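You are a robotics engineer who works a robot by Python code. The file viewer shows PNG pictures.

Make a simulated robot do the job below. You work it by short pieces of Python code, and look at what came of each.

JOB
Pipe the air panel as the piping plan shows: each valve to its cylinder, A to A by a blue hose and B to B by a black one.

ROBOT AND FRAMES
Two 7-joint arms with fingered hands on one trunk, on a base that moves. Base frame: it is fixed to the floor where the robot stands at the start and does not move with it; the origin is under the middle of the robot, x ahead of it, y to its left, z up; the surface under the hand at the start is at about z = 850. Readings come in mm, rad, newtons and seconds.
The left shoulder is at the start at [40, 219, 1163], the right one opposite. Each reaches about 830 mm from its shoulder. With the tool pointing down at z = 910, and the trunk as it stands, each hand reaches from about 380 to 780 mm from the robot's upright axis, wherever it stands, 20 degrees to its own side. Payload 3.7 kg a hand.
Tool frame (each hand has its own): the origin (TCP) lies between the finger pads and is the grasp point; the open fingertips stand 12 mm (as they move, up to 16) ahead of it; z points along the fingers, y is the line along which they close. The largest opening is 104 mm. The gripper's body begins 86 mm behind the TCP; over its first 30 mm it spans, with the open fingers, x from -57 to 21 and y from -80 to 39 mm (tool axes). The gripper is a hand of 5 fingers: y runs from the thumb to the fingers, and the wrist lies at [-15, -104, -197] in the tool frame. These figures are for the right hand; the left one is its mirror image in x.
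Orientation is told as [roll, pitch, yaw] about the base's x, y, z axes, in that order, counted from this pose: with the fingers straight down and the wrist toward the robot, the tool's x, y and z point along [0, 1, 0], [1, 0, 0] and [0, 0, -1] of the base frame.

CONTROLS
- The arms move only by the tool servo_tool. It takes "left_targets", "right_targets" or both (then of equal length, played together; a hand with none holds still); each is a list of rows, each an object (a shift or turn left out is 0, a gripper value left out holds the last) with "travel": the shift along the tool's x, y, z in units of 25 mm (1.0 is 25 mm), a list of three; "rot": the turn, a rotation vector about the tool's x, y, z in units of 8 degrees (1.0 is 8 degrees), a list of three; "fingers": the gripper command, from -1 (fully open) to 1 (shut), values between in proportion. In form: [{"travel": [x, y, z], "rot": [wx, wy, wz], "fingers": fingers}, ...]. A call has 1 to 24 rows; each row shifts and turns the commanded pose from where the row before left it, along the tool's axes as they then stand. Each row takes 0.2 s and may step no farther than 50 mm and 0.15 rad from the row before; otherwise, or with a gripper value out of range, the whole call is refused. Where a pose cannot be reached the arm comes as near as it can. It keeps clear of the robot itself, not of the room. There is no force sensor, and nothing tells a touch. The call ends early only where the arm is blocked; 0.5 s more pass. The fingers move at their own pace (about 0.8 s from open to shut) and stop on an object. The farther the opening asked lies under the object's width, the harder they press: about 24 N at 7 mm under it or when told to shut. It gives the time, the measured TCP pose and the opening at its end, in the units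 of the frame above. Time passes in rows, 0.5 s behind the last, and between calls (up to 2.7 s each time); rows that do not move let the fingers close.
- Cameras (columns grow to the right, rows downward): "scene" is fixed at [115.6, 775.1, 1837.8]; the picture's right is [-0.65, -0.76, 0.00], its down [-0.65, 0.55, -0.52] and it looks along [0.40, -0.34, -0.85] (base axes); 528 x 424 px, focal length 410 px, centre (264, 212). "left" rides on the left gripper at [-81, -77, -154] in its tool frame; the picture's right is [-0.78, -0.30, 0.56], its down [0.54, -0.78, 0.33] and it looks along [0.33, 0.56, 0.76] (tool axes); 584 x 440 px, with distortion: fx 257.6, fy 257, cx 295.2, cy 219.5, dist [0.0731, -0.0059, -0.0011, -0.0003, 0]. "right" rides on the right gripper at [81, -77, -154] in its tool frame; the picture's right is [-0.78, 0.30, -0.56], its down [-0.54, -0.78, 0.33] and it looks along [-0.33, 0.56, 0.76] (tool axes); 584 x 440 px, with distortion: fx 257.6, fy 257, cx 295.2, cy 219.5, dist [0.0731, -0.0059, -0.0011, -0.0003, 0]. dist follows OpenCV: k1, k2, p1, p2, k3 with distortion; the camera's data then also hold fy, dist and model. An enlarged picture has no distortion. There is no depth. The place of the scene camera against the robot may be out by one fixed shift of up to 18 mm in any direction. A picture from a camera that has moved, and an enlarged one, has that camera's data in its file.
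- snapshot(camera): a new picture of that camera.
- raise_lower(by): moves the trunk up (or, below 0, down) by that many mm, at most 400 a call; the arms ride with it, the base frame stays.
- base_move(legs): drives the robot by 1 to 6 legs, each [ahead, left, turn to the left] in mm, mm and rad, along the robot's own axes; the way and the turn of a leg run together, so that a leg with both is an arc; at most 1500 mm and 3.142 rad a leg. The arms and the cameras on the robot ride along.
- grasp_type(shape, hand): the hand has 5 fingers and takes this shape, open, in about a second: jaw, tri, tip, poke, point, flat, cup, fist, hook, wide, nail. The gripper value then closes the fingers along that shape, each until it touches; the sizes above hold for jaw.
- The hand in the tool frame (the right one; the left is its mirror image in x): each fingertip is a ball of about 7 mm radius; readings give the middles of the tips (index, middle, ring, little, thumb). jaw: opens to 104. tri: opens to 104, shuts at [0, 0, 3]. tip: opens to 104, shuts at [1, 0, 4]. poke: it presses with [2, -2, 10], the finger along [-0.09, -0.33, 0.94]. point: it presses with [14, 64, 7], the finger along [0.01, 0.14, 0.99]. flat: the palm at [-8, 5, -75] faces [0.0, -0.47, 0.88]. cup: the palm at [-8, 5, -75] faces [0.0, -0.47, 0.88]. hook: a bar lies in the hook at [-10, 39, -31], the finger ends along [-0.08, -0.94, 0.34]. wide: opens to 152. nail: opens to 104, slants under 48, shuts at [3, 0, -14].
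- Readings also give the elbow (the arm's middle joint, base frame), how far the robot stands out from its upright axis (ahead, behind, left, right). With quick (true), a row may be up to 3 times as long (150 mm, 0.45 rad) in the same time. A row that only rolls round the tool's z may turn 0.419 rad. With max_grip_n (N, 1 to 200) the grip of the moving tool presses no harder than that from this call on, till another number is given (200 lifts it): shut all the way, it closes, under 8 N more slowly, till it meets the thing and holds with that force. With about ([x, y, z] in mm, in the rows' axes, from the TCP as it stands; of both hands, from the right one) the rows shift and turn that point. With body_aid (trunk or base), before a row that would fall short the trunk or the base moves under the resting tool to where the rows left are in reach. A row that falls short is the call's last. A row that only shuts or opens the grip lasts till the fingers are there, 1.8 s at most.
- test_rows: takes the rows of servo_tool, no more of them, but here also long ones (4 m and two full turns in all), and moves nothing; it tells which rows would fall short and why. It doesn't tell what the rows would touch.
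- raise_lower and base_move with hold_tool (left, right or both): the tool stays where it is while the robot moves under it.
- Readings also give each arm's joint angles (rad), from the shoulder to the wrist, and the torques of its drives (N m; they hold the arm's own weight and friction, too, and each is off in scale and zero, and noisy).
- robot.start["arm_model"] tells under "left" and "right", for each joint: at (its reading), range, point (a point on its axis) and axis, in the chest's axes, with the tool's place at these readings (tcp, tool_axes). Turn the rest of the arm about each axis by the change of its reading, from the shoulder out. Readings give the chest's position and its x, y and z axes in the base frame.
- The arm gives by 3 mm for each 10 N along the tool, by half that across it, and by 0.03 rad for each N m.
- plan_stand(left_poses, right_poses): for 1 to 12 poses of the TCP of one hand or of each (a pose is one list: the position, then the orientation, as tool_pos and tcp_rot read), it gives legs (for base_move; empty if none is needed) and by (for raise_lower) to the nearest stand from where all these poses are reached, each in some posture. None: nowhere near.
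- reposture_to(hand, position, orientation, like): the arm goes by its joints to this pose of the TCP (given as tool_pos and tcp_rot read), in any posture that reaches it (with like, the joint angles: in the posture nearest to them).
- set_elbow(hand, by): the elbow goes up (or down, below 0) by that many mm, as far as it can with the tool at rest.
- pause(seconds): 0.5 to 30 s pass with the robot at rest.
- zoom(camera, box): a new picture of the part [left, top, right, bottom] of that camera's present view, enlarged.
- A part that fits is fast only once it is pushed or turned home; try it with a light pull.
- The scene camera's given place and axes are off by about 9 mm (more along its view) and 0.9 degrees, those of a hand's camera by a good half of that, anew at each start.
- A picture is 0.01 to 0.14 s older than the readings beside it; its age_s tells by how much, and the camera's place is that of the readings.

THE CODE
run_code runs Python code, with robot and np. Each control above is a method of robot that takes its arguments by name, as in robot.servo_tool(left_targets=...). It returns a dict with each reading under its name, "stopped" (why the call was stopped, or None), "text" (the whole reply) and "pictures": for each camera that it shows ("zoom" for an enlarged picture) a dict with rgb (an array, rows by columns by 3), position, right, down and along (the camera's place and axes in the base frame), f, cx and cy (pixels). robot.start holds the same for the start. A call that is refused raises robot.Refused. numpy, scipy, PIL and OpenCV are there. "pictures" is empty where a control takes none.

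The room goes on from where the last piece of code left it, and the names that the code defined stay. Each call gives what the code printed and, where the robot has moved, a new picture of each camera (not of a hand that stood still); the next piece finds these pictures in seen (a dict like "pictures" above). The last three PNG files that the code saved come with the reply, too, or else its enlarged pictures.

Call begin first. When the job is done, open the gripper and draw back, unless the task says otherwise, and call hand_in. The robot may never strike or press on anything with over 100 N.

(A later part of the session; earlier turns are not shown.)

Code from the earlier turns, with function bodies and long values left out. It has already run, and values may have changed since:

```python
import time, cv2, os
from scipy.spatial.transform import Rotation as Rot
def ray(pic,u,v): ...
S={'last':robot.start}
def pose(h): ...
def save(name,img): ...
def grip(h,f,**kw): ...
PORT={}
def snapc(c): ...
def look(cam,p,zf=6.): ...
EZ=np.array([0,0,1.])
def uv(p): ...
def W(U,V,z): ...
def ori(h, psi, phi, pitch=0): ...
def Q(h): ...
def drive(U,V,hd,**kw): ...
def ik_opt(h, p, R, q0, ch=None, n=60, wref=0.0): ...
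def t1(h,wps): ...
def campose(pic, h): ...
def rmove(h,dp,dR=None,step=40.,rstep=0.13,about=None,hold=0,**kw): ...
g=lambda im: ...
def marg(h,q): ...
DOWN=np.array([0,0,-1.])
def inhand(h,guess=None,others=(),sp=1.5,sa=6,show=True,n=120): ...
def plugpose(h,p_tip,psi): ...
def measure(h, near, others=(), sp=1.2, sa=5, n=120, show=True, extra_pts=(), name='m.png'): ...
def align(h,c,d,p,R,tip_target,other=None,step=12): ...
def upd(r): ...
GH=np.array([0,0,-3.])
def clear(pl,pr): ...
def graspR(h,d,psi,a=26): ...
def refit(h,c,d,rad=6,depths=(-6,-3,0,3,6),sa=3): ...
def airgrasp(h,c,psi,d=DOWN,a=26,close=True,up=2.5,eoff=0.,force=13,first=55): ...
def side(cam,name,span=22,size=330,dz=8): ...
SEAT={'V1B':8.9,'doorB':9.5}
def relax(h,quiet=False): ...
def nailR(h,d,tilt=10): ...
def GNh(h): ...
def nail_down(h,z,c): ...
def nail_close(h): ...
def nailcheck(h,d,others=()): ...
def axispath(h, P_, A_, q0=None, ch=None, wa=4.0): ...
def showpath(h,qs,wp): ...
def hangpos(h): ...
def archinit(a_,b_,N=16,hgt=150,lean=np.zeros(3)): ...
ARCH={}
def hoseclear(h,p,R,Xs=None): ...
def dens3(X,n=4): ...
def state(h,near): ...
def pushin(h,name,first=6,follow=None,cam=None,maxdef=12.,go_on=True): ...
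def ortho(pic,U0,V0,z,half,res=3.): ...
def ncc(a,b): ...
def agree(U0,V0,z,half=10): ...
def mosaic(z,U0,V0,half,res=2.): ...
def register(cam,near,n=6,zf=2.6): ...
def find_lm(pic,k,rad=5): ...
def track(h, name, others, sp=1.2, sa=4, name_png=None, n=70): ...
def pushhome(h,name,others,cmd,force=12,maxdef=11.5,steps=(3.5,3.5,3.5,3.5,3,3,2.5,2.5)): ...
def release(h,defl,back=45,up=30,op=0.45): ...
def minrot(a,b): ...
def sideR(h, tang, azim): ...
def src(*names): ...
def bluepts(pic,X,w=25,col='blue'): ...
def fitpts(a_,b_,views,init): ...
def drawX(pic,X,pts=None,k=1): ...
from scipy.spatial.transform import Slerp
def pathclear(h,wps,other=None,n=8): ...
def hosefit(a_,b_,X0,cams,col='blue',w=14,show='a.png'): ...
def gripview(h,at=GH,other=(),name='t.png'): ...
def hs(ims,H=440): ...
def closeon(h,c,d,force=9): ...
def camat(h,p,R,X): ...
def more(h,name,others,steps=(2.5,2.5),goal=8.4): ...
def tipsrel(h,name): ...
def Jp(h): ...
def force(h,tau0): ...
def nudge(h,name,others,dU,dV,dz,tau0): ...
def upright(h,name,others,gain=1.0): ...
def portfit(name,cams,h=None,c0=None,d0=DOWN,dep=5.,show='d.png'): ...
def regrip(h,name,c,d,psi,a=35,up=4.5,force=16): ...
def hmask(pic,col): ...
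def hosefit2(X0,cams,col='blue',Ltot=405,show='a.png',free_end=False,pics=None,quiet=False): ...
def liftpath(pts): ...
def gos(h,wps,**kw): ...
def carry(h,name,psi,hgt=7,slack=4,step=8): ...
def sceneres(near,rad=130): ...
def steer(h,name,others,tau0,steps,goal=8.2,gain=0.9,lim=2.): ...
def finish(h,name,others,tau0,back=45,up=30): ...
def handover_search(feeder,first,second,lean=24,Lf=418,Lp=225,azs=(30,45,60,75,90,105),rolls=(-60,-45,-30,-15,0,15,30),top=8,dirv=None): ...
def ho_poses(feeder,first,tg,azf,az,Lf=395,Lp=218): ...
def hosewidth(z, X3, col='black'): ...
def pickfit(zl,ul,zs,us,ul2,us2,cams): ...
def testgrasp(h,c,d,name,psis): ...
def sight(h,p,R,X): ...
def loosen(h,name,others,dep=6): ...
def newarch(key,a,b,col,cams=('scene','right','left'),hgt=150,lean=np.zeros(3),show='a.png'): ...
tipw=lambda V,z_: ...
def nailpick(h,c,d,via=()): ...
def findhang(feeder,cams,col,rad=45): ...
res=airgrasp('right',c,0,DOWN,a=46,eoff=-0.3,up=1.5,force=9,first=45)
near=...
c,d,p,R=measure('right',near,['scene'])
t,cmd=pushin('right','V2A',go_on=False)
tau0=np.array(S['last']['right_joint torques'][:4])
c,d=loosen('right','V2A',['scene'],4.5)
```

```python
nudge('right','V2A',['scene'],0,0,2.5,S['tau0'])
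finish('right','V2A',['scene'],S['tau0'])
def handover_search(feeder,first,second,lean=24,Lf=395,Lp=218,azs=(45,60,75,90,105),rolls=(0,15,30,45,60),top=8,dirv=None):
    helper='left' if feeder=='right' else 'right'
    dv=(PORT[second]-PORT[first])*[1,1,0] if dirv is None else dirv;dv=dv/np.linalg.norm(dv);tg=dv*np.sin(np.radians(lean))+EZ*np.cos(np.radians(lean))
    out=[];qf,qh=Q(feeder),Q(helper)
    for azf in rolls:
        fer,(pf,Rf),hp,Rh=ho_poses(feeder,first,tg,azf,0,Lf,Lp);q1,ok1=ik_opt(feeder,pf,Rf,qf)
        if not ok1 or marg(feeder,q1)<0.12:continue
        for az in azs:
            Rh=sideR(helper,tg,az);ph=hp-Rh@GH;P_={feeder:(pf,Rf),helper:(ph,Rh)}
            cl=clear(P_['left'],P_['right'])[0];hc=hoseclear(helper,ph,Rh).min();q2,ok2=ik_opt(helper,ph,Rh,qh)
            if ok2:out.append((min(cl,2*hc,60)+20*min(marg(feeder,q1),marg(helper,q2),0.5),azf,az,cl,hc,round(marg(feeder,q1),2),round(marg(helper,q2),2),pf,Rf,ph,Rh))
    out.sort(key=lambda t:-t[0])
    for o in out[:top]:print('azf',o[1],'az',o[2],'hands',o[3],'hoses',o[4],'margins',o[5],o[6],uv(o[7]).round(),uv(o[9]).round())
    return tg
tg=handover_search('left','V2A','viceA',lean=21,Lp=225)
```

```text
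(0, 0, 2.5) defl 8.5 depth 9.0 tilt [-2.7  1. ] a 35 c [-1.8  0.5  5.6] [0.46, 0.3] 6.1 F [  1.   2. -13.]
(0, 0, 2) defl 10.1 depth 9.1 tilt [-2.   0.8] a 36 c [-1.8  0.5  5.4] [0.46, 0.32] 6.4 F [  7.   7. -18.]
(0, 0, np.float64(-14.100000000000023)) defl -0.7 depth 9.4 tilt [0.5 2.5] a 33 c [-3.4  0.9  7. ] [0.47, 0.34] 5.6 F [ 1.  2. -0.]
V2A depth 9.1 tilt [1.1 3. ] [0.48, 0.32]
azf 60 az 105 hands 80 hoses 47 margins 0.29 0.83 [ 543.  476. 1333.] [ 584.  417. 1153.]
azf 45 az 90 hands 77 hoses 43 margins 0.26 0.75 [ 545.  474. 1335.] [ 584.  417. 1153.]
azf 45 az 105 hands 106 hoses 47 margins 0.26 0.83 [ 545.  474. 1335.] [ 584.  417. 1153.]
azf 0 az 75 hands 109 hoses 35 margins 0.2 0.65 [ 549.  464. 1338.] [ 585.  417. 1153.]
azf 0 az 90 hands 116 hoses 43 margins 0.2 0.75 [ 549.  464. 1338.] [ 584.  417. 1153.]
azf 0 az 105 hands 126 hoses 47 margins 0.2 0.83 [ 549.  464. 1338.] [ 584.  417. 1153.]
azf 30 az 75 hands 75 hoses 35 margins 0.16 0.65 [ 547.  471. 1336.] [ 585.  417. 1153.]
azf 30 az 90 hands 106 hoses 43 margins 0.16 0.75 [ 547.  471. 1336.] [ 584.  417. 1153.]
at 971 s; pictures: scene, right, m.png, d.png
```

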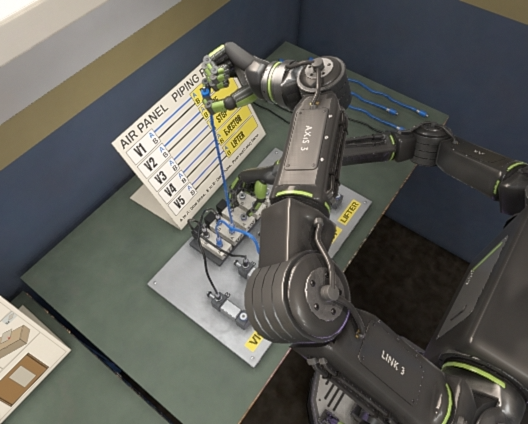

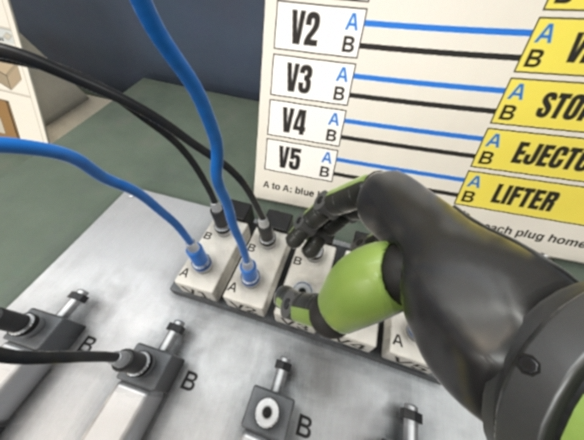

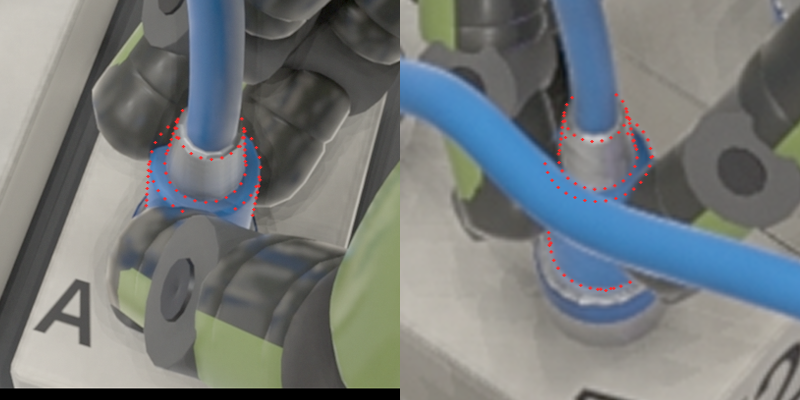

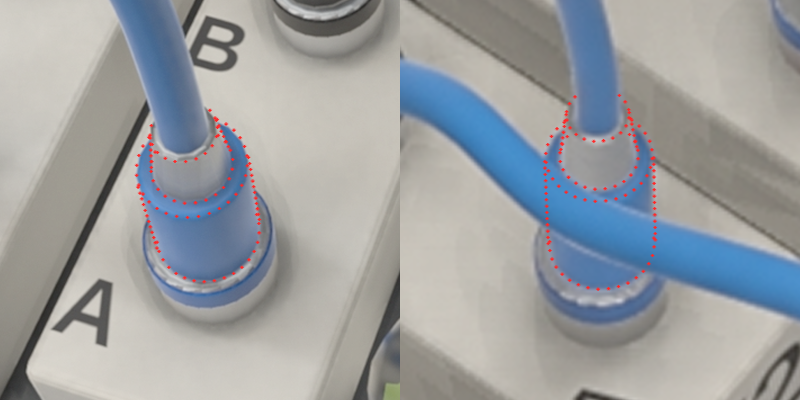

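```python
def lean_to(feeder,fer,wf,step=15):
    p,R=pose(feeder);mid=(p+wf[0])/2;mid=fer+(mid-fer)/np.linalg.norm(mid-fer)*(np.linalg.norm(p-fer)+np.linalg.norm(wf[0]-fer))/2
    Rm=Slerp([0,1],Rot.from_matrix([R,wf[1]]))(0.5).as_matrix();gos(feeder,[(mid,Rm),wf],step=step,rstep=0.06)
def seehose(helper,fer,hp,Rh,col):
    feeder='left' if helper=='right' else 'right';sg=1 if feeder=='right' else -1;pre=hp-Rh@GH-Rh[:,2]*55
    print('clear',pathclear(helper,[(pre+Rh@[0,40,0],Rh)]))
    gos(helper,[(pre+Rh@[0,40,0],Rh)],step=25,rstep=0.1,quiet=True);grip(helper,0.25);upd(robot.pause(seconds=0.5));v2=look(helper,hp+Rh[:,0]*20*(-sg),1.6)
    gos(helper,[(pre+Rh@[0,-8,10],Rh)],step=20,quiet=True);v1=look(helper,hp+Rh[:,0]*20*(-sg),1.6)
    p,R=pose(feeder);top=p+R@(GNh(feeder)+[21*sg,0,2])
    return hosefit2(np.linspace(fer,top,17),None,col,Ltot=412,pics=[v1,v2,snapc(feeder),look('scene',hp,2.5)],show='b.png')
fer,wf,hp,Rh=ho_poses('left','V2A',tg,45,90,Lp=225)
gos('right',[(W(620,280,1050),ori('right',0,55))],step=25)
lean_to('left',fer,wf)
X=seehose('right',fer,hp,Rh,'blue')
```

```text
right at [ 539.2  415.3 1051. ] err [-0.78  0.51 -1.  ] [0.04 0.07 0.2 ] w 30.1
left at [ 420.5  586.9 1335.1] err [ 0.36 -0.14 -0.6 ] [ 0.22 -0.11  0.1 ] w 9.2
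clear [(138, 87)]
[[641, 358, 944], [639, 362, 968], [629, 369, 989], [616, 381, 1008], [615, 385, 1033], [613, 390, 1059], [610, 400, 1085], [606, 409, 1109], [604, 417, 1133], [600, 424, 1156], [588, 434, 1175], [578, 443, 1196], [576, 447, 1220], [570, 452, 1244], [560, 459, 1266], [552, 463, 1289], [542, 459, 1313]]
at 983 s; pictures: scene, right, left
```

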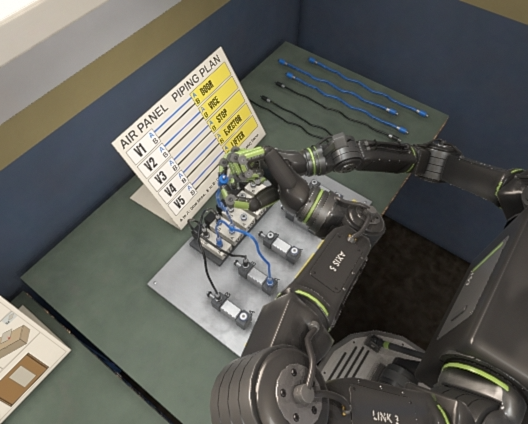

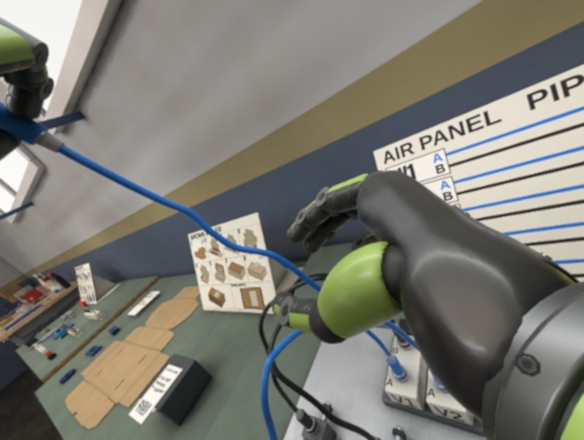

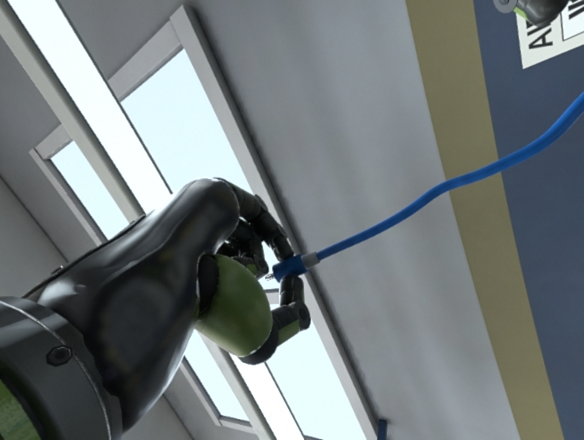

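```python
def hs(ims,H=440):
    o=np.hstack([cv2.resize(i,(int(i.shape[1]*H/i.shape[0]),H)) for i in ims])
    return o if o.shape[1]<=1760 else cv2.resize(o,(1760,int(H*1760/o.shape[1])),interpolation=cv2.INTER_AREA)
def topinch(helper,X,Rh,s=9.0):
    sg=1 if helper=='right' else -1;i=int(s);hp=X[i]+(X[i+1]-X[i])*(s-i);tl=X[int(round(s))+1]-X[int(round(s))-1];tl/=np.linalg.norm(tl)
    Rh2=minrot(Rh[:,0]*sg,(tl+Rh[:,0]*sg)/2)@Rh;pg=hp-Rh2@GH;o='left' if helper=='right' else 'right'
    print(uv(hp),pathclear(helper,[(pg,Rh2)]))
    gos(helper,[(pg-Rh2[:,2]*25,Rh2),(pg,Rh2)],step=10)
    gripview(helper,other=['scene']);return Rh2
Rh2=topinch('right',X,Rh,9.0)
```

```text
[ 599.56  424.2  1155.99] [(72, 44)]
right at [ 483.7  555.8 1154.8] err [ 1.06 -1.59  0.3 ] [0.25 0.41 0.12] w 39.3
at 985 s; pictures: scene, right, t.png
```

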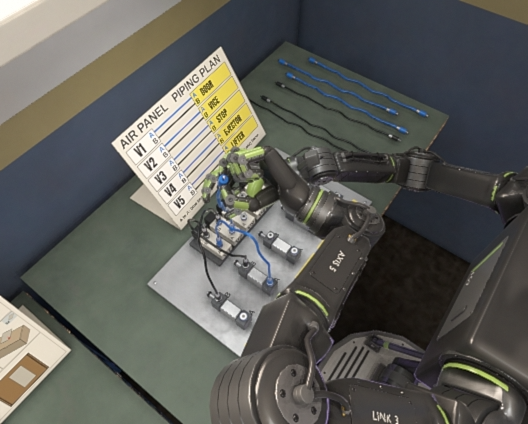

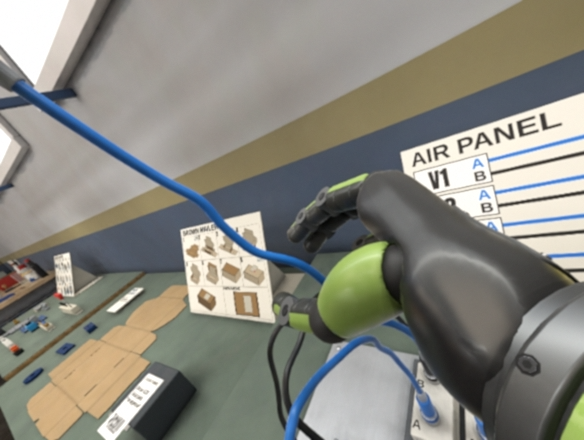

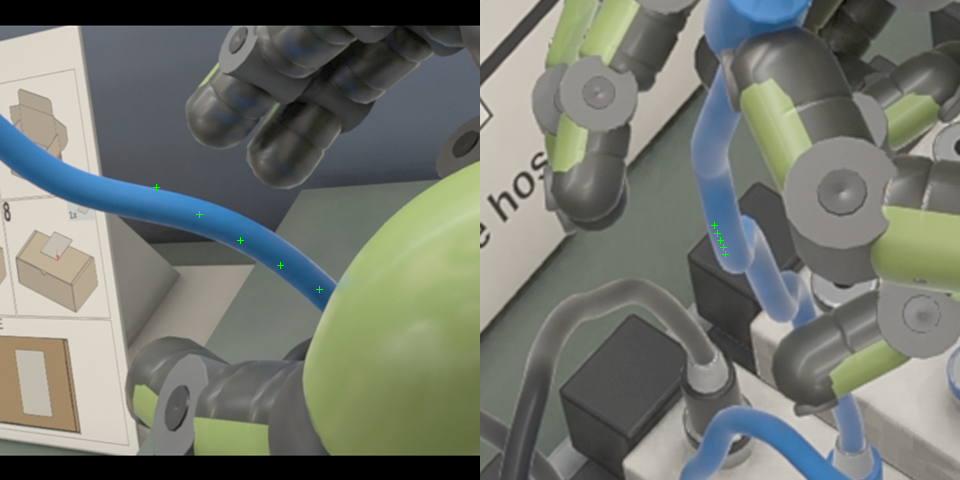

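```python
def pinchdepth(h,col):
    p,R=pose(h);z=look(h,p+R@GH,6);pc,Rc=campose(z,h);sg=1 if h=='right' else -1;o=[]
    for x in(-8,0,8):
        X3=pc+Rc@(GH+[x*sg,0,0]);u,wd,s=hosewidth(z,X3,col);o_,r_=ray(z,*u);D=np.linalg.norm(X3-o_);o.append((round(wd,2),(Rc.T@(o_+r_*D-pc)).round(1)))
    print(o)
pinchdepth('right','blue')
v4=look('right',X[10],1.6);p,R=pose('right');pc,Rc=campose(v4,'right')
rmove('right',R@[0,0,-6]);pinchdepth('right','blue');gripview('right',other=['scene'])
```

```text
[(np.float64(6.05), array([-8.1,  1.2, -3.7])), (np.float64(6.03), array([ 0.1,  1. , -3.5])), (np.float64(5.88), array([ 8. , -0.1, -3. ]))]
[(np.float64(5.93), array([-7.9, -1.4, -2.2])), (np.float64(5.91), array([-0. , -1.4, -2.3])), (np.float64(5.77), array([ 7.6, -2.3, -2. ]))]
at 986 s; pictures: scene, right, t.png
```

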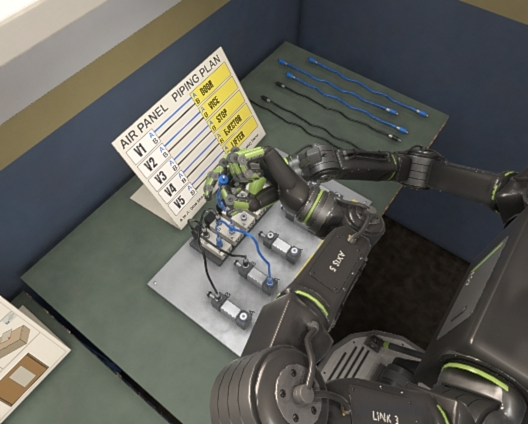

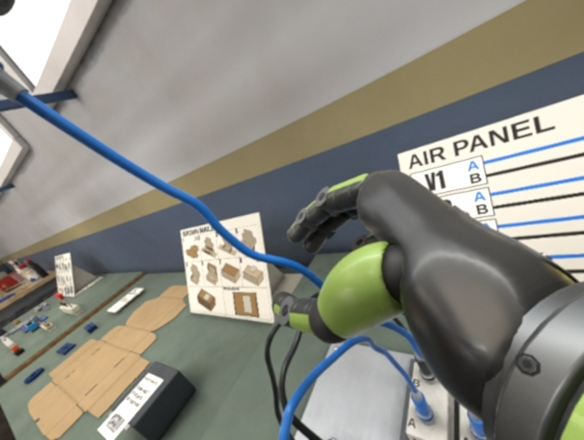

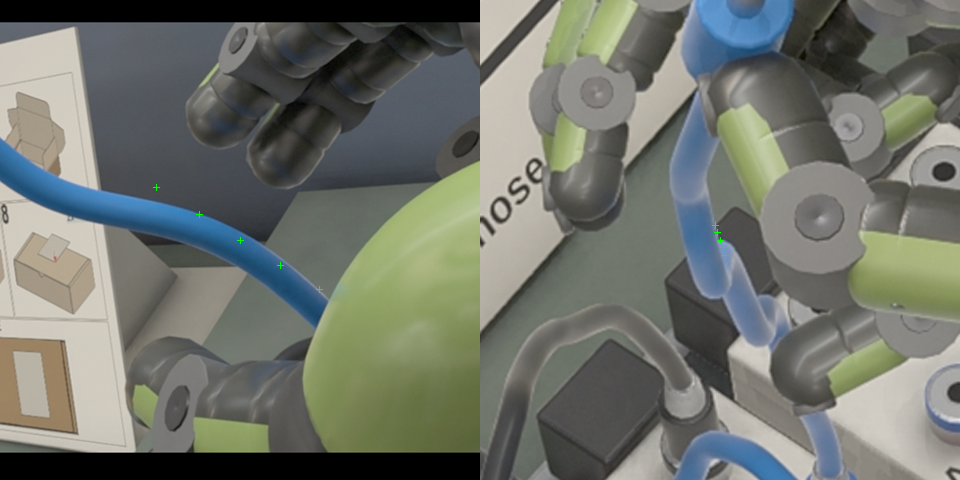

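```python
rmove('right',R@[0,0,4])
r=grip('right',1.0,max_grip_n=7.5);upd(robot.pause(seconds=1.0));print(S['last']['right_grip_width'],S['last']['right_fingertips'])
gripview('right',other=['scene'])
```

```text
0.0 [[8.5, -0.8, 2.5], [-9.4, -1.5, 2.7], [-24.9, -7.2, -64.3], [-36.6, -5.9, -67.9], [0.2, -9.4, 3.0]]
at 991 s; pictures: scene, right, t.png
```

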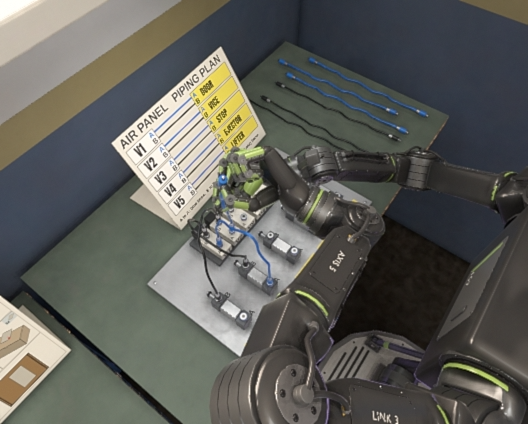

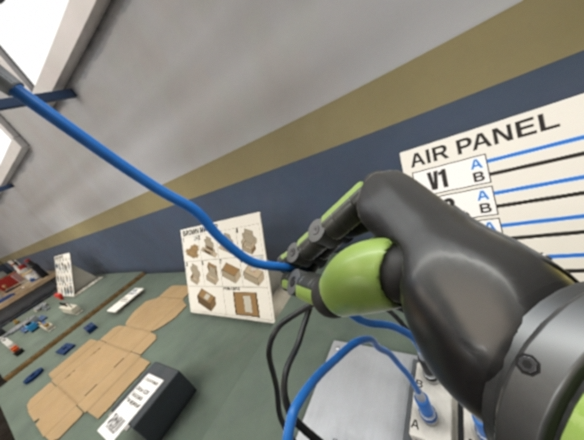

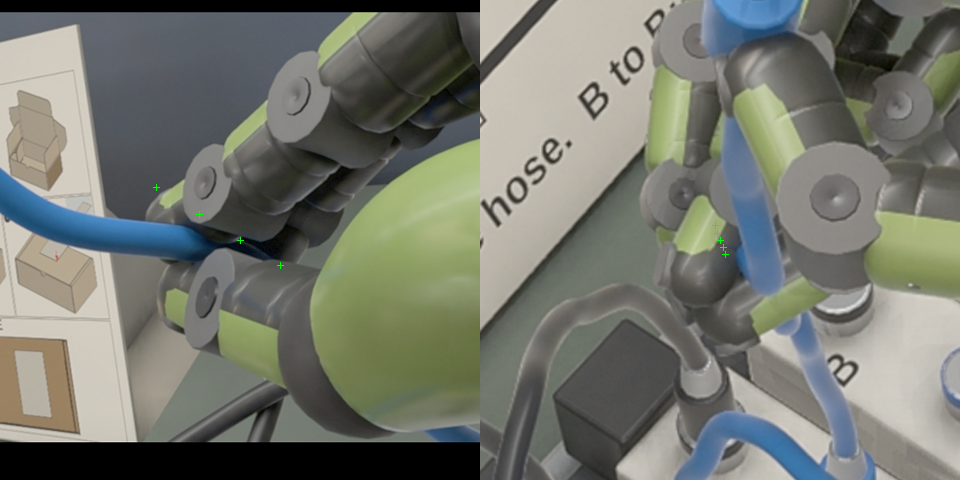

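```python
def letgo(h,lift=55):
    p,R=pose(h);sg=1 if h=='left' else -1;up=(p+R[:,0]*lift*sg,R)
    tx=t1(h,[up])
    if 'every row' not in tx:raise RuntimeError(tx)
    grip(h,0.45,max_grip_n=6);upd(robot.pause(seconds=0.6));a1=g(snapc(h)['rgb'])
    gos(h,[up],step=12);upd(robot.pause(seconds=1.5));return a1
a1=letgo('left')
save('a.png',hs([a1,g(look('scene',W(520,480,1050),2.5)['rgb']),g(snapc('right')['rgb'])]))
```

```text
left at [ 404.3  598.8 1385.3] err [0.19 0.44 0.04] [0. 0. 0.] w 28.4
at 999 s; pictures: scene, left, a.png
```

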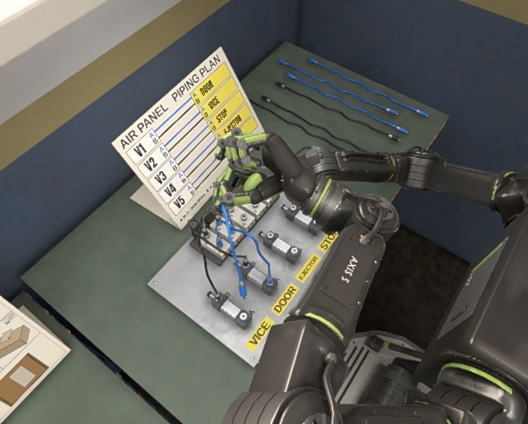

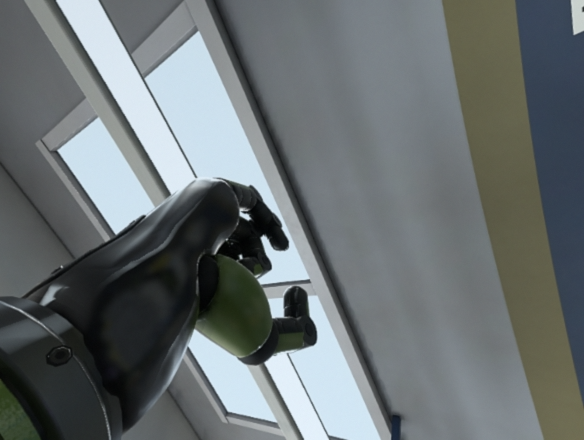

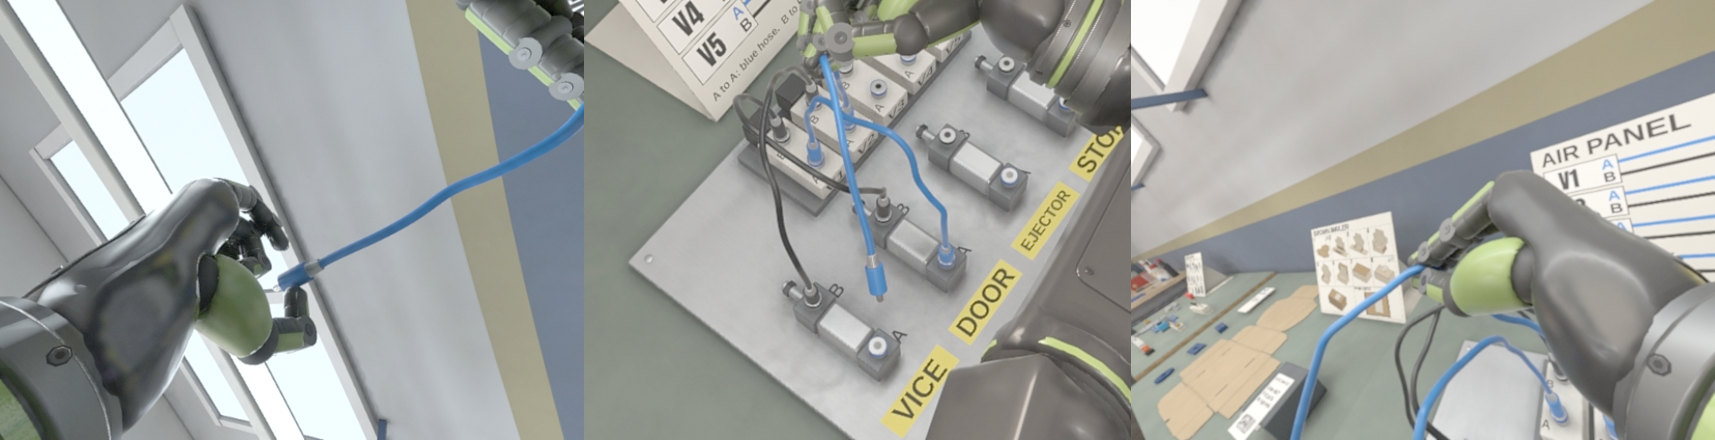

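```python
Rg=graspR('left',DOWN,10,46)
wps=[(W(560,620,1340),ori('left',-20,-40)),(W(540,680,1220),ori('left',0,5)),(W(470,630,1070),Rg)]
print(pathclear('left',wps))
upd(robot.grasp_type(shape='tri',hand='left'));grip('left',0.25)
gos('left',wps,step=35,rstep=0.13)
drive(-10,360,0,hold_tool='both');relax('left')
pR,RR=pose('right');dR=Rot.from_euler('z',-8,degrees=True).as_matrix()@Rot.from_rotvec(W(-0.55,-0.835,0)*np.radians(28)).as_matrix();w=(W(594,425,1148),dR@RR)
print(uv(pR),hoseclear('right',*w));gos('right',[w],step=8,rstep=0.04);upd(robot.pause(seconds=1.5))
cn=W(480,510,1020);zl=look('left',cn,2.);zs=look('scene',cn,4);save('a.png',hs([g(zl['rgb']),g(zs['rgb'])]))
```

```text
[(87, 189), (190, 218), (215, 138)]
left at [ 312.1  720.4 1068.6] err [-0.56  1.23  1.4 ] [ 0.01  0.13 -0.12] w 39.0
base [-12.96 359.24] 0.2 None
left relax [ 1.75  1.46 -1.87  2.02  1.59 -0.46  0.98] -> [ 0.46  1.36 -0.44  2.02  1.48 -0.69  0.96] aim [ 0.43  1.34 -0.41  2.01  1.47 -0.7   0.96] dz -69
[ 599.16  426.79 1156.8 ] [ 44  76  69  97  80  29  39  75  97 131 143 140]
right at [ 479.   550.9 1147.3] err [ 0.59 -0.03  0.7 ] [-0.01  0.15  0.16] w 0.0
at 1017 s; pictures: scene, right, left, a.png
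```

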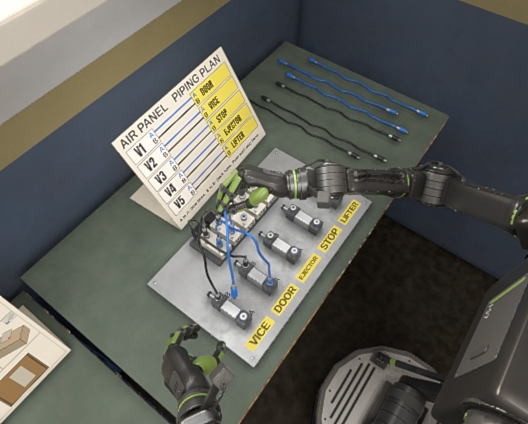

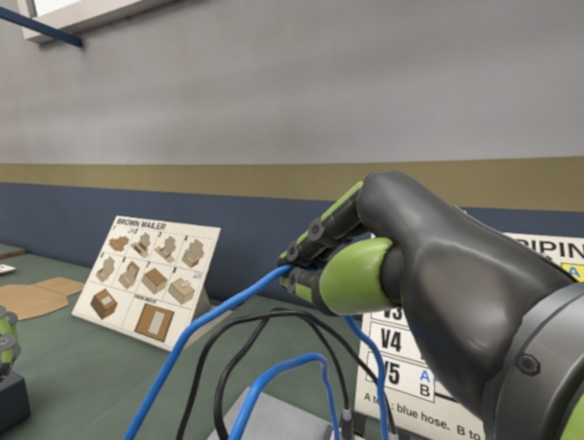

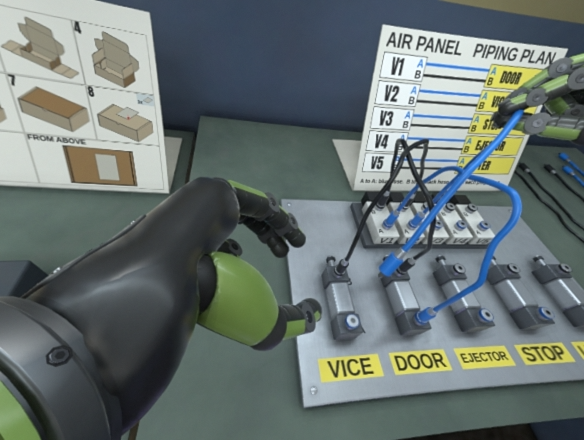

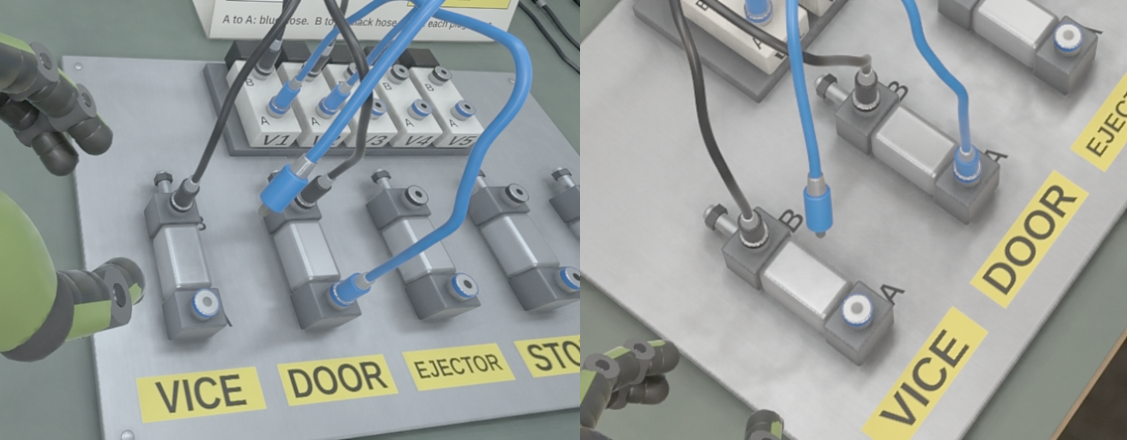

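```python
c,d=pickfit(zl,(283,190),zs,(818,211),(305,166),(816,185),['left','scene'])
z,c,d,s=refit('left',c,d,6,(-24,-16,-8,0,8,16),sa=6);print(uv(c),uv(d),s)
testgrasp('left',c,d,'viceA',(-10,5,20))
```

```text
[ 495.98  518.26 1026.74] [0.8 0.8] [-0.29  0.35 -0.89]
[ 498.08  516.29 1025.54] [-0.28  0.32 -0.9 ] [0.27, 0.47]
[ 497.92  515.38 1024.23] [-0.3   0.35 -0.89] [0.43]
-10 every row is in reach [(134, 47), (105, 20), (105, 18)] [np.float64(0.83), np.float64(0.7)]
5 every row is in reach [(143, 62), (103, 33), (103, 29)] [np.float64(0.68), np.float64(0.55)]
20 every row is in reach [(114, 76), (77, 40), (77, 36)] [np.float64(0.54), np.float64(0.44)]
at 1017 s; pictures: scene, f.png
```

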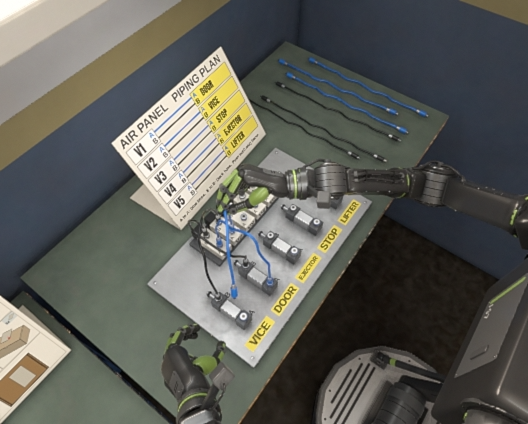

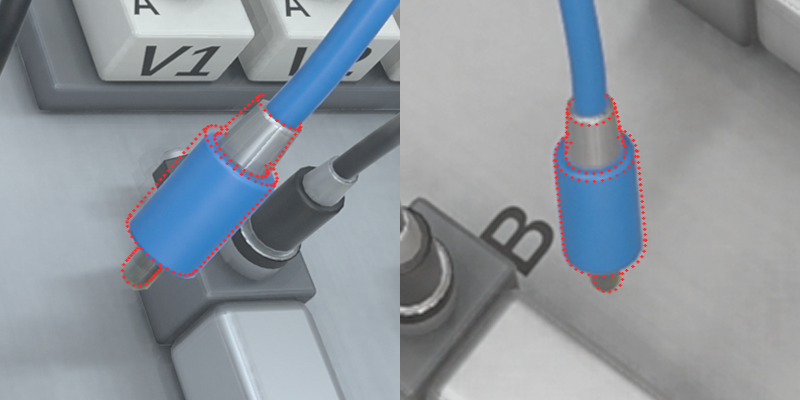

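```python
res=airgrasp('left',c,12,d,a=44,eoff=0.3,up=1.5,force=9,first=50)
```

```text
left at [ 347.8  662.4 1048. ] err [ 0.06 -2.02 -0.15] [-0.   -0.16  0.15] w 39.0
[ 499.4   513.8  1020.31] [-0.29  0.34 -0.89] [0.53]
[ 500.36  515.09 1017.52] [-0.3   0.35 -0.89] [0.56]
off e,y,d [-1.2 -0.8 -2.7] [0.58]
off e,y,d [ 0.5 -0.2  0.5] [0.58]
[[-10.0, 9.3, 4.2], [8.9, 9.7, 4.4], [25.3, -4.6, -65.0], [37.1, -5.4, -69.6], [-0.1, -13.3, 3.4]]
left in hand [ 1.7  -0.16  5.62] [ 0.65 -0.04  0.76] a=40.8 [0.54] w 5.4
at 1026 s; pictures: scene, left, o.png, ih_left.png
```

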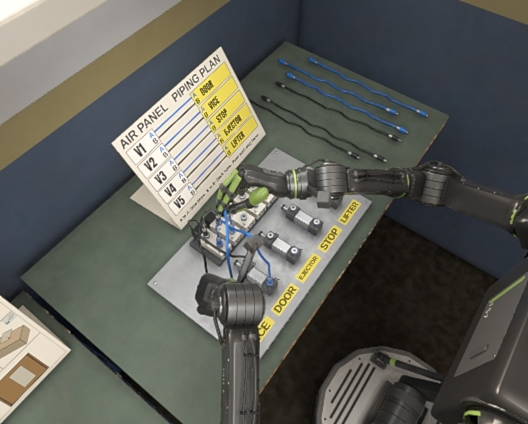

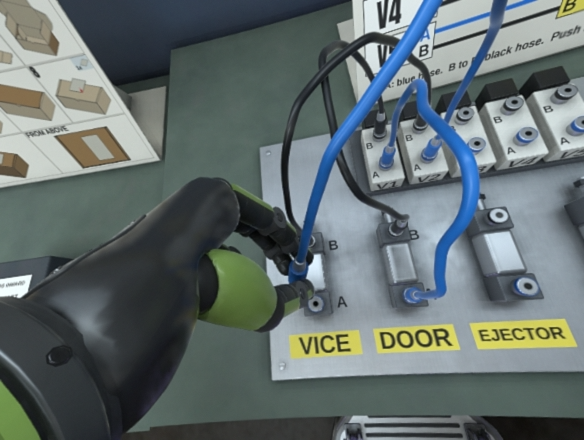

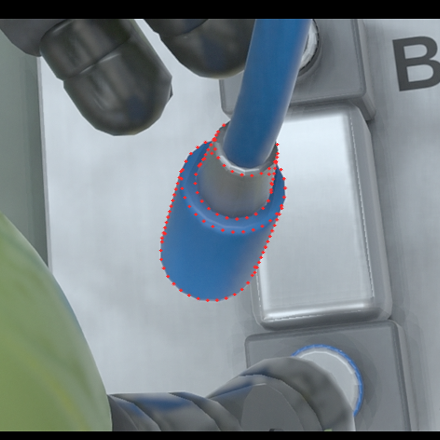

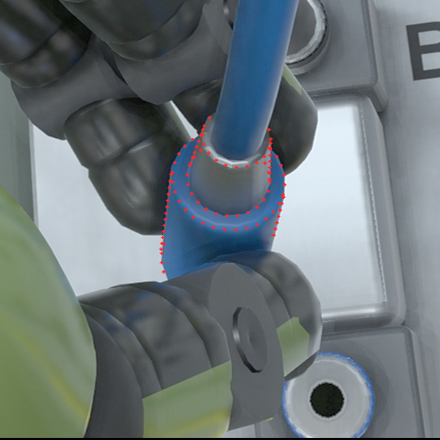

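```python
def unpinch(h,back=45):
    grip(h,0.4,max_grip_n=8);pR,RR=pose(h);w1=(pR-RR[:,2]*back+[0,0,8],RR);gos(h,[w1],step=15)
unpinch('right')
near=PORT['viceA'];pg,Rg=plugpose('left',near+[0,0,8],12);print(pathclear('left',[(pg,Rg)]))
gos('left',[(pg+[0,0,20],Rg),(pg,Rg)],step=12,rstep=0.06)
z,c,d=inhand('left',sp=1.5,sa=6)
for U,ps in ((470,12),(490,12),(510,12),(530,25),(560,25),(590,15)):
    w=(W(U,335,1015),ori('right',ps,68));print(U,sight('right',*w,near),camat('right',*w,near),hoseclear('right',*w).min(),clear(pose('left'),w)[0])
```

```text
right at [ 472.2  511.7 1176.2] err [-0.48  0.01  0.38] [ 0.03 -0.11  0.11] w 30.4
[(100, 31)]
left at [345.3 618.  936. ] err [-0.19 -0.85  0.44] [-0.13 -0.09 -0.05] w 5.4
left in hand [ 0.3  -0.41  4.13] [ 0.66 -0.07  0.74] a=41.8 [0.49] w 5.4
470 18 (array([247., 278.]), array([ 418.,  209., 1148.]), 399) 68 171
490 10 (array([239., 290.]), array([ 438.,  209., 1148.]), 397) 69 171
510 1 (array([231., 303.]), array([ 458.,  209., 1148.]), 395) 74 173
530 12 (array([237., 287.]), array([ 508.,  201., 1148.]), 402) 76 177
560 25 (array([223., 304.]), array([ 538.,  201., 1148.]), 406) 77 186
590 28 (array([199., 351.]), array([ 545.,  206., 1148.]), 402) 68 199
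at 1032 s; pictures: scene, right, left, ih_left.png
```

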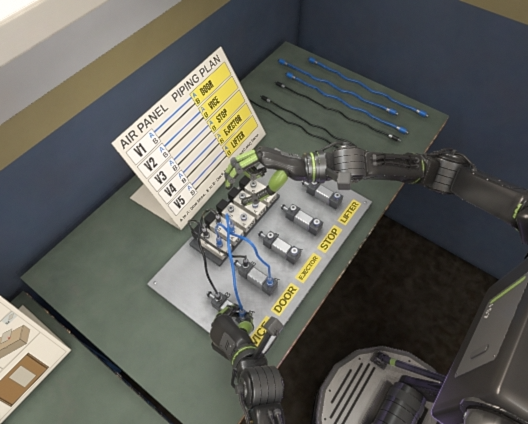

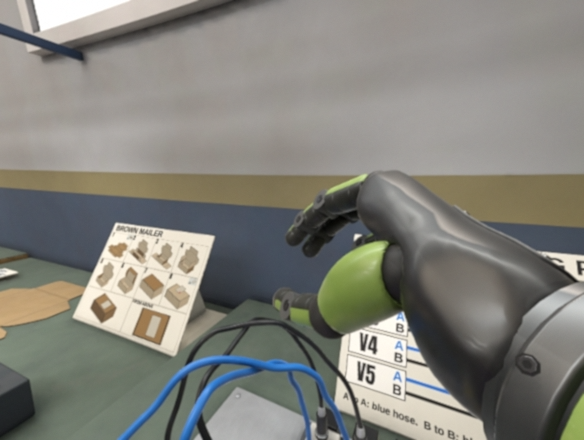

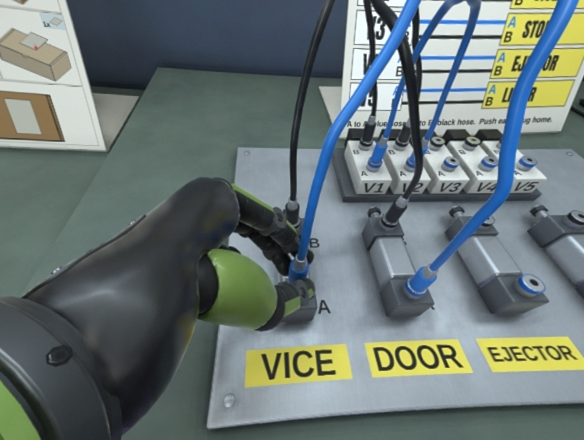

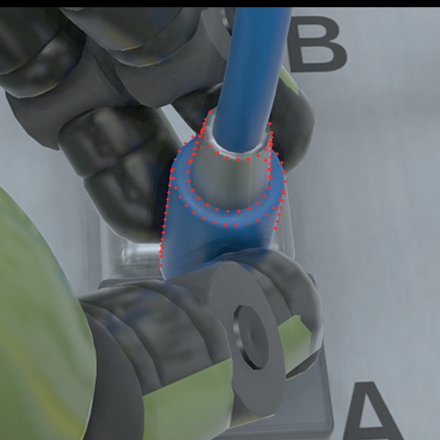

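```python
wr=[(W(560,310,1150),ori('right',10,65)),(W(555,325,1015),ori('right',25,68))];print(pathclear('right',wr));gos('right',wr,step=30)
def enter(h,name,others):
    near=PORT[name];c,d,p,R=measure(h,near,others)
    align(h,c,d,p,R,near+[0,0,3.5]);c,d,p,R=measure(h,near,others)
    if abs(d[2])<np.cos(np.radians(3.5)):align(h,c,d,p,R,near+[0,0,3]);c,d,p,R=measure(h,near,others)
    for o in others:
        if o!='scene':S['regt_'+o]=tuple(np.round(pose(o)[0]/4))
    t,cmd=pushin(h,name,go_on=False);S['tau0']=np.array(S['last'][h+'_joint torques'][:4]);S['defl']=t[2]-cmd
    save('t.png',side(others[0],name));return t
t=enter('left','viceA',['right'])
```

```text
[(198, 71), (193, 85)]
right at [ 464.7  443.3 1015.9] err [ 0.08  1.26 -0.9 ] [-0.05 -0.04 -0.24] w 30.4
 reg left [-0.62  1.87 -0.54] ['pviceA', 'lvice1', 'pviceB', 'ldoor0', 'ldoor1', 'lej0'] res 1.6
 reg right [ 0.66 -0.7  -0.68] ['viceA', 'pviceA', 'lvice0', 'lvice1', 'ldoor0', 'ldoor1'] res 1.2
left in hand [-0.13 -1.03  2.95] [ 0.66 -0.07  0.74] [0.49, 0.37] w 5.4 | tip-port [-0.26  2.42 10.04] tilt [-1.6  0.4]
 reg left [-1.6   1.17  0.08] ['pviceA', 'lvice1', 'pviceB', 'ldoor0', 'ldoor1', 'lej0'] res 1.6
 reg right [ 1.52 -0.12 -2.25] ['viceA', 'pviceA', 'lvice0', 'lvice1', 'ldoor0', 'ldoor1'] res 2.2
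left in hand [-0.1  -0.98  2.9 ] [ 0.67 -0.07  0.74] [0.48, 0.37] w 5.4 | tip-port [-1.11  0.82  4.21] tilt [-0.4  0.6]
 centred [-0.05 -0.38  1.7 ] 1
cmd -4.3 [ 0.67 -0.6  -2.61] [7.59, 6.95, 3.65, 3.17] 5.7
first step: not clearly in
at 1036 s; pictures: scene, right, left, m.png, _s.png, t.png
```

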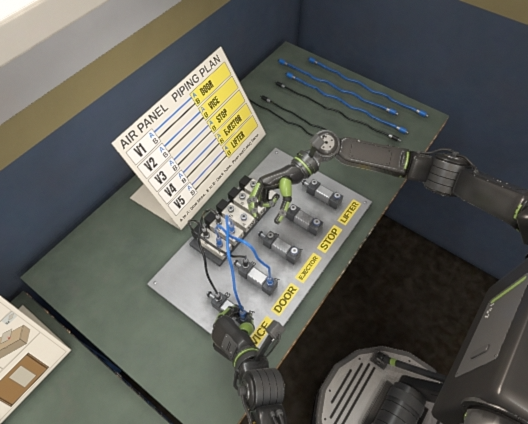

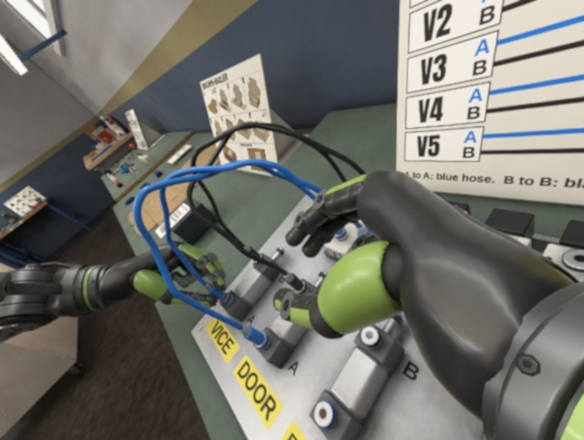

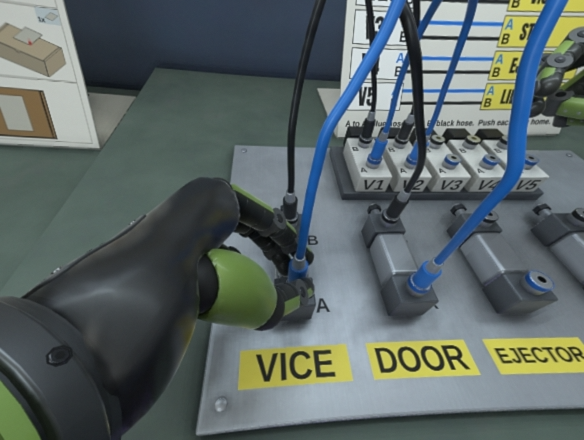

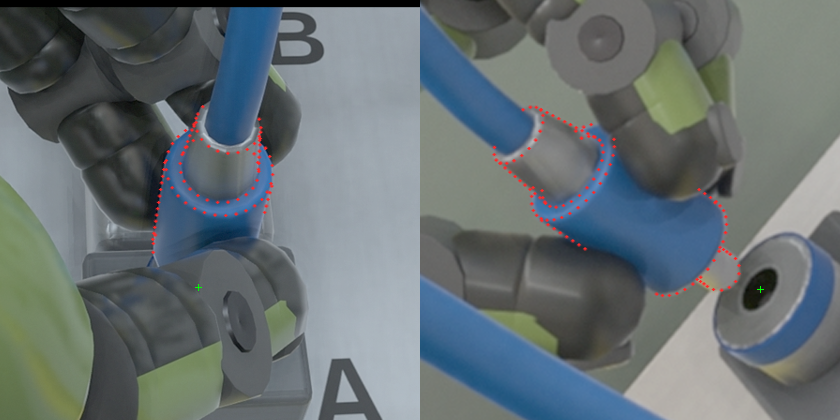

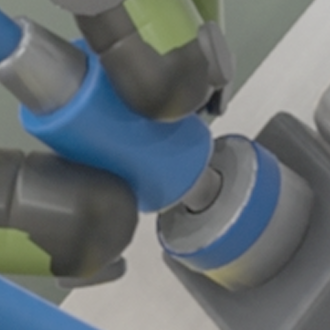

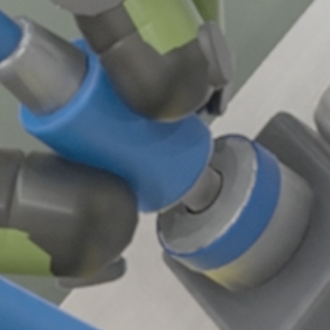

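```python
def seat(h,name,others,psi,a=35,up=4.5):
    dep=steer(h,name,others,S['tau0'],(3,2.5,2.5),goal=4.5,gain=0.7,lim=1.3)
    if dep<3.4:print('not deep enough');return dep
    c,d=loosen(h,name,others,4.5);dep=-(c+20.5*d-PORT[name])[2]
    if dep<3 or abs(d[2])<np.cos(np.radians(10)):print('odd after opening');return dep
    regrip(h,name,c,d,psi,a=a,up=up,force=16)
    return steer(h,name,others,S['tau0'],(3.5,3.5,3,2.5,2.5,2,2),gain=0.6,lim=1.3,goal=8.3)
dep=seat('left','viceA',['right'],12)
```

```text
[-0. -0.] 3 defl 3.8 depth 3.4 tilt [-3.4 -0.6] a 41 mid 10.3 [0.47, 0.33] 4.5 F [ 1. -0. -3.]
[-0.8 -0.2] 2.5 defl 4.7 depth 4.0 tilt [-3.1 -1.3] a 41 mid 9.1 [0.48, 0.34] 5.9 F [ 0. -1. -6.]
[-0.8 -0.3] 2.5 defl 4.6 depth 4.8 tilt [-1.8 -2.7] a 39 mid 7.6 [0.48, 0.33] 6.0 F [ 1. -1. -8.]
viceA depth 4.8 tilt [-1.  -2.5] [0.47, 0.36]
off [ 0.2  0.1 -0.6]
index [11.9 -2.9 25.4] r 12.2
middle [ 9.6  9.7 16. ] r 13.6
ring [-18.5  58.7  63.3] r 61.5
little [-20.4  71.1  60.5] r 74.0
thumb [-9.2 -0.7 20.9] r 9.2
[-0.6 -0.7] 3.5 defl 2.1 depth 6.3 tilt [-4.6 -3.9] a 32 mid 15.3 [0.45, 0.27] 6.8 F [ 3. -2. -6.]
[-1.  -0.8] 3.5 defl 5.4 depth 6.1 tilt [-5.7 -2.7] a 34 mid 15.0 [0.42, 0.26] 6.5 F [  3.  -4. -12.]
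[-1.2 -0.5] 3 defl 8.5 depth 6.8 tilt [-5.1 -2.8] a 34 mid 14.7 [0.44, 0.28] 6.5 F [ -4.  -1. -13.]
[-1.1 -0.6] 2.5 defl 6.5 depth 10.2 tilt [-2.5 -3.4] a 32 mid 10.5 [0.44, 0.27] 7.5 F [  1.  -5. -13.]
at 1048 s; pictures: scene, left, d.png, m.png
```

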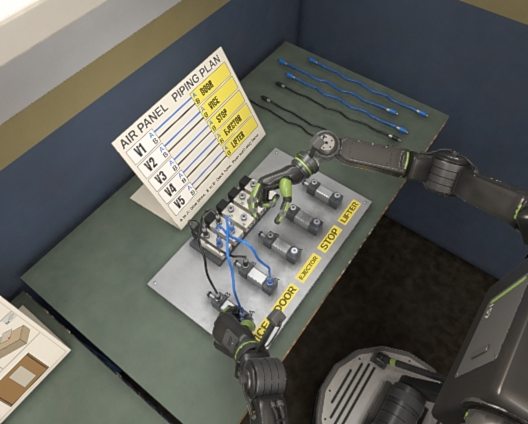

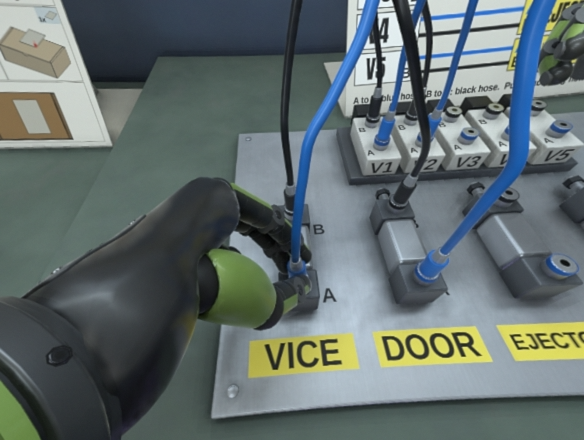

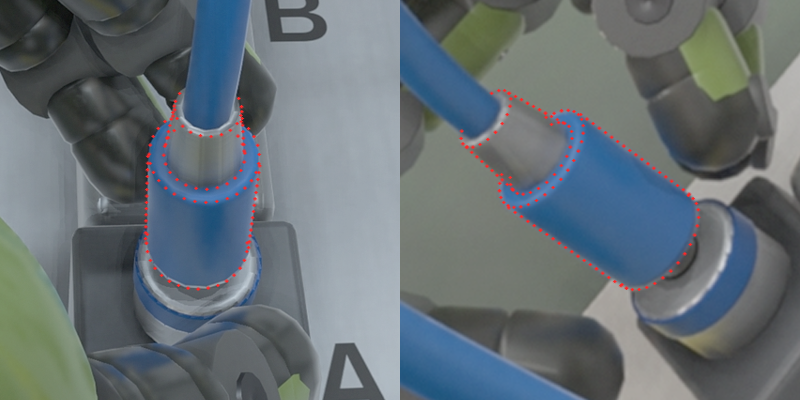

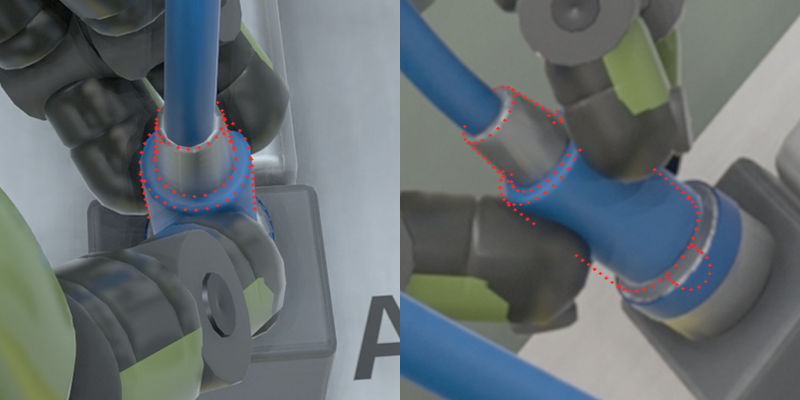

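```python
def finish(h,name,others,tau0,back=45,up=30):
    nudge(h,name,others,0,0,2.5,tau0);nudge(h,name,others,0,0,2,tau0)
    dep=nudge(h,name,others,0,0,-(S['defl']+5.5),tau0)
    rmove(h,[0,0,-4],step=2);release(h,0,back,up)
    c,d=portfit(name,[h]+list(others),h,dep=9);SEAT[name]=round(-(c+20.5*d-PORT[name])[2],1)
finish('left','viceA',['right'],S['tau0'])
gos('left',[(W(470,630,1060),ori('left',10,40))],step=30)
gos('right',[(W(540,280,1090),ori('right',5,60))],step=30)
newarch('2A','V2A','viceA','blue',hgt=150)
ARCH['1A']=hosefit2(ARCH['1A'],['scene','right','left'],'blue',show='b.png')
```

```text
(0, 0, 2.5) defl 8.5 depth 10.8 tilt [-2.8 -3. ] a 33 c [2.9 2.1 7.7] [0.44, 0.26] 7.6 F [  0.  -4. -15.]
(0, 0, 2) defl 11.8 depth 11.2 tilt [-2.7 -2.7] a 33 c [2.8 2.2 7.9] [0.45, 0.27] 7.8 F [  0.  -4. -19.]
(0, 0, np.float64(-17.299999999999955)) defl -4.8 depth 10.8 tilt [ 3.1 -3.2] a 31 c [3.7 2.8 9.4] [0.39, 0.29] 7.2 F [-8.  2.  9.]
viceA depth 8.8 tilt [ 0.6 -0.9] [0.42, 0.33]
left at [ 313.2  721.7 1059.3] err [-1.66 -0.07  0.7 ] [ 0.18 -0.3  -0.12] w 30.3
right at [ 460.4  396.5 1090.8] err [ 0.19  0.81 -0.8 ] [-0.12  0.38 -0.08] w 30.4
[[641, 358, 944], [628, 373, 962], [622, 385, 984], [621, 390, 1009], [618, 393, 1034], [610, 402, 1056], [595, 418, 1068], [578, 435, 1075], [563, 455, 1078], [546, 474, 1080], [528, 490, 1072], [513, 500, 1055], [504, 508, 1032], [496, 515, 1009], [487, 518, 985], [479, 520, 961], [479, 518, 936]]
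[[641, 408, 944], [640, 410, 969], [639, 413, 995], [631, 418, 1019], [619, 424, 1042], [603, 431, 1060], [581, 440, 1070], [559, 447, 1081], [537, 448, 1094], [513, 445, 1095], [498, 445, 1076], [488, 443, 1054], [476, 435, 1033], [471, 428, 1010], [474, 423, 985], [477, 417, 961], [479, 413, 936]]
at 1058 s; pictures: scene, right, left, d.png, a.png, b.png
```

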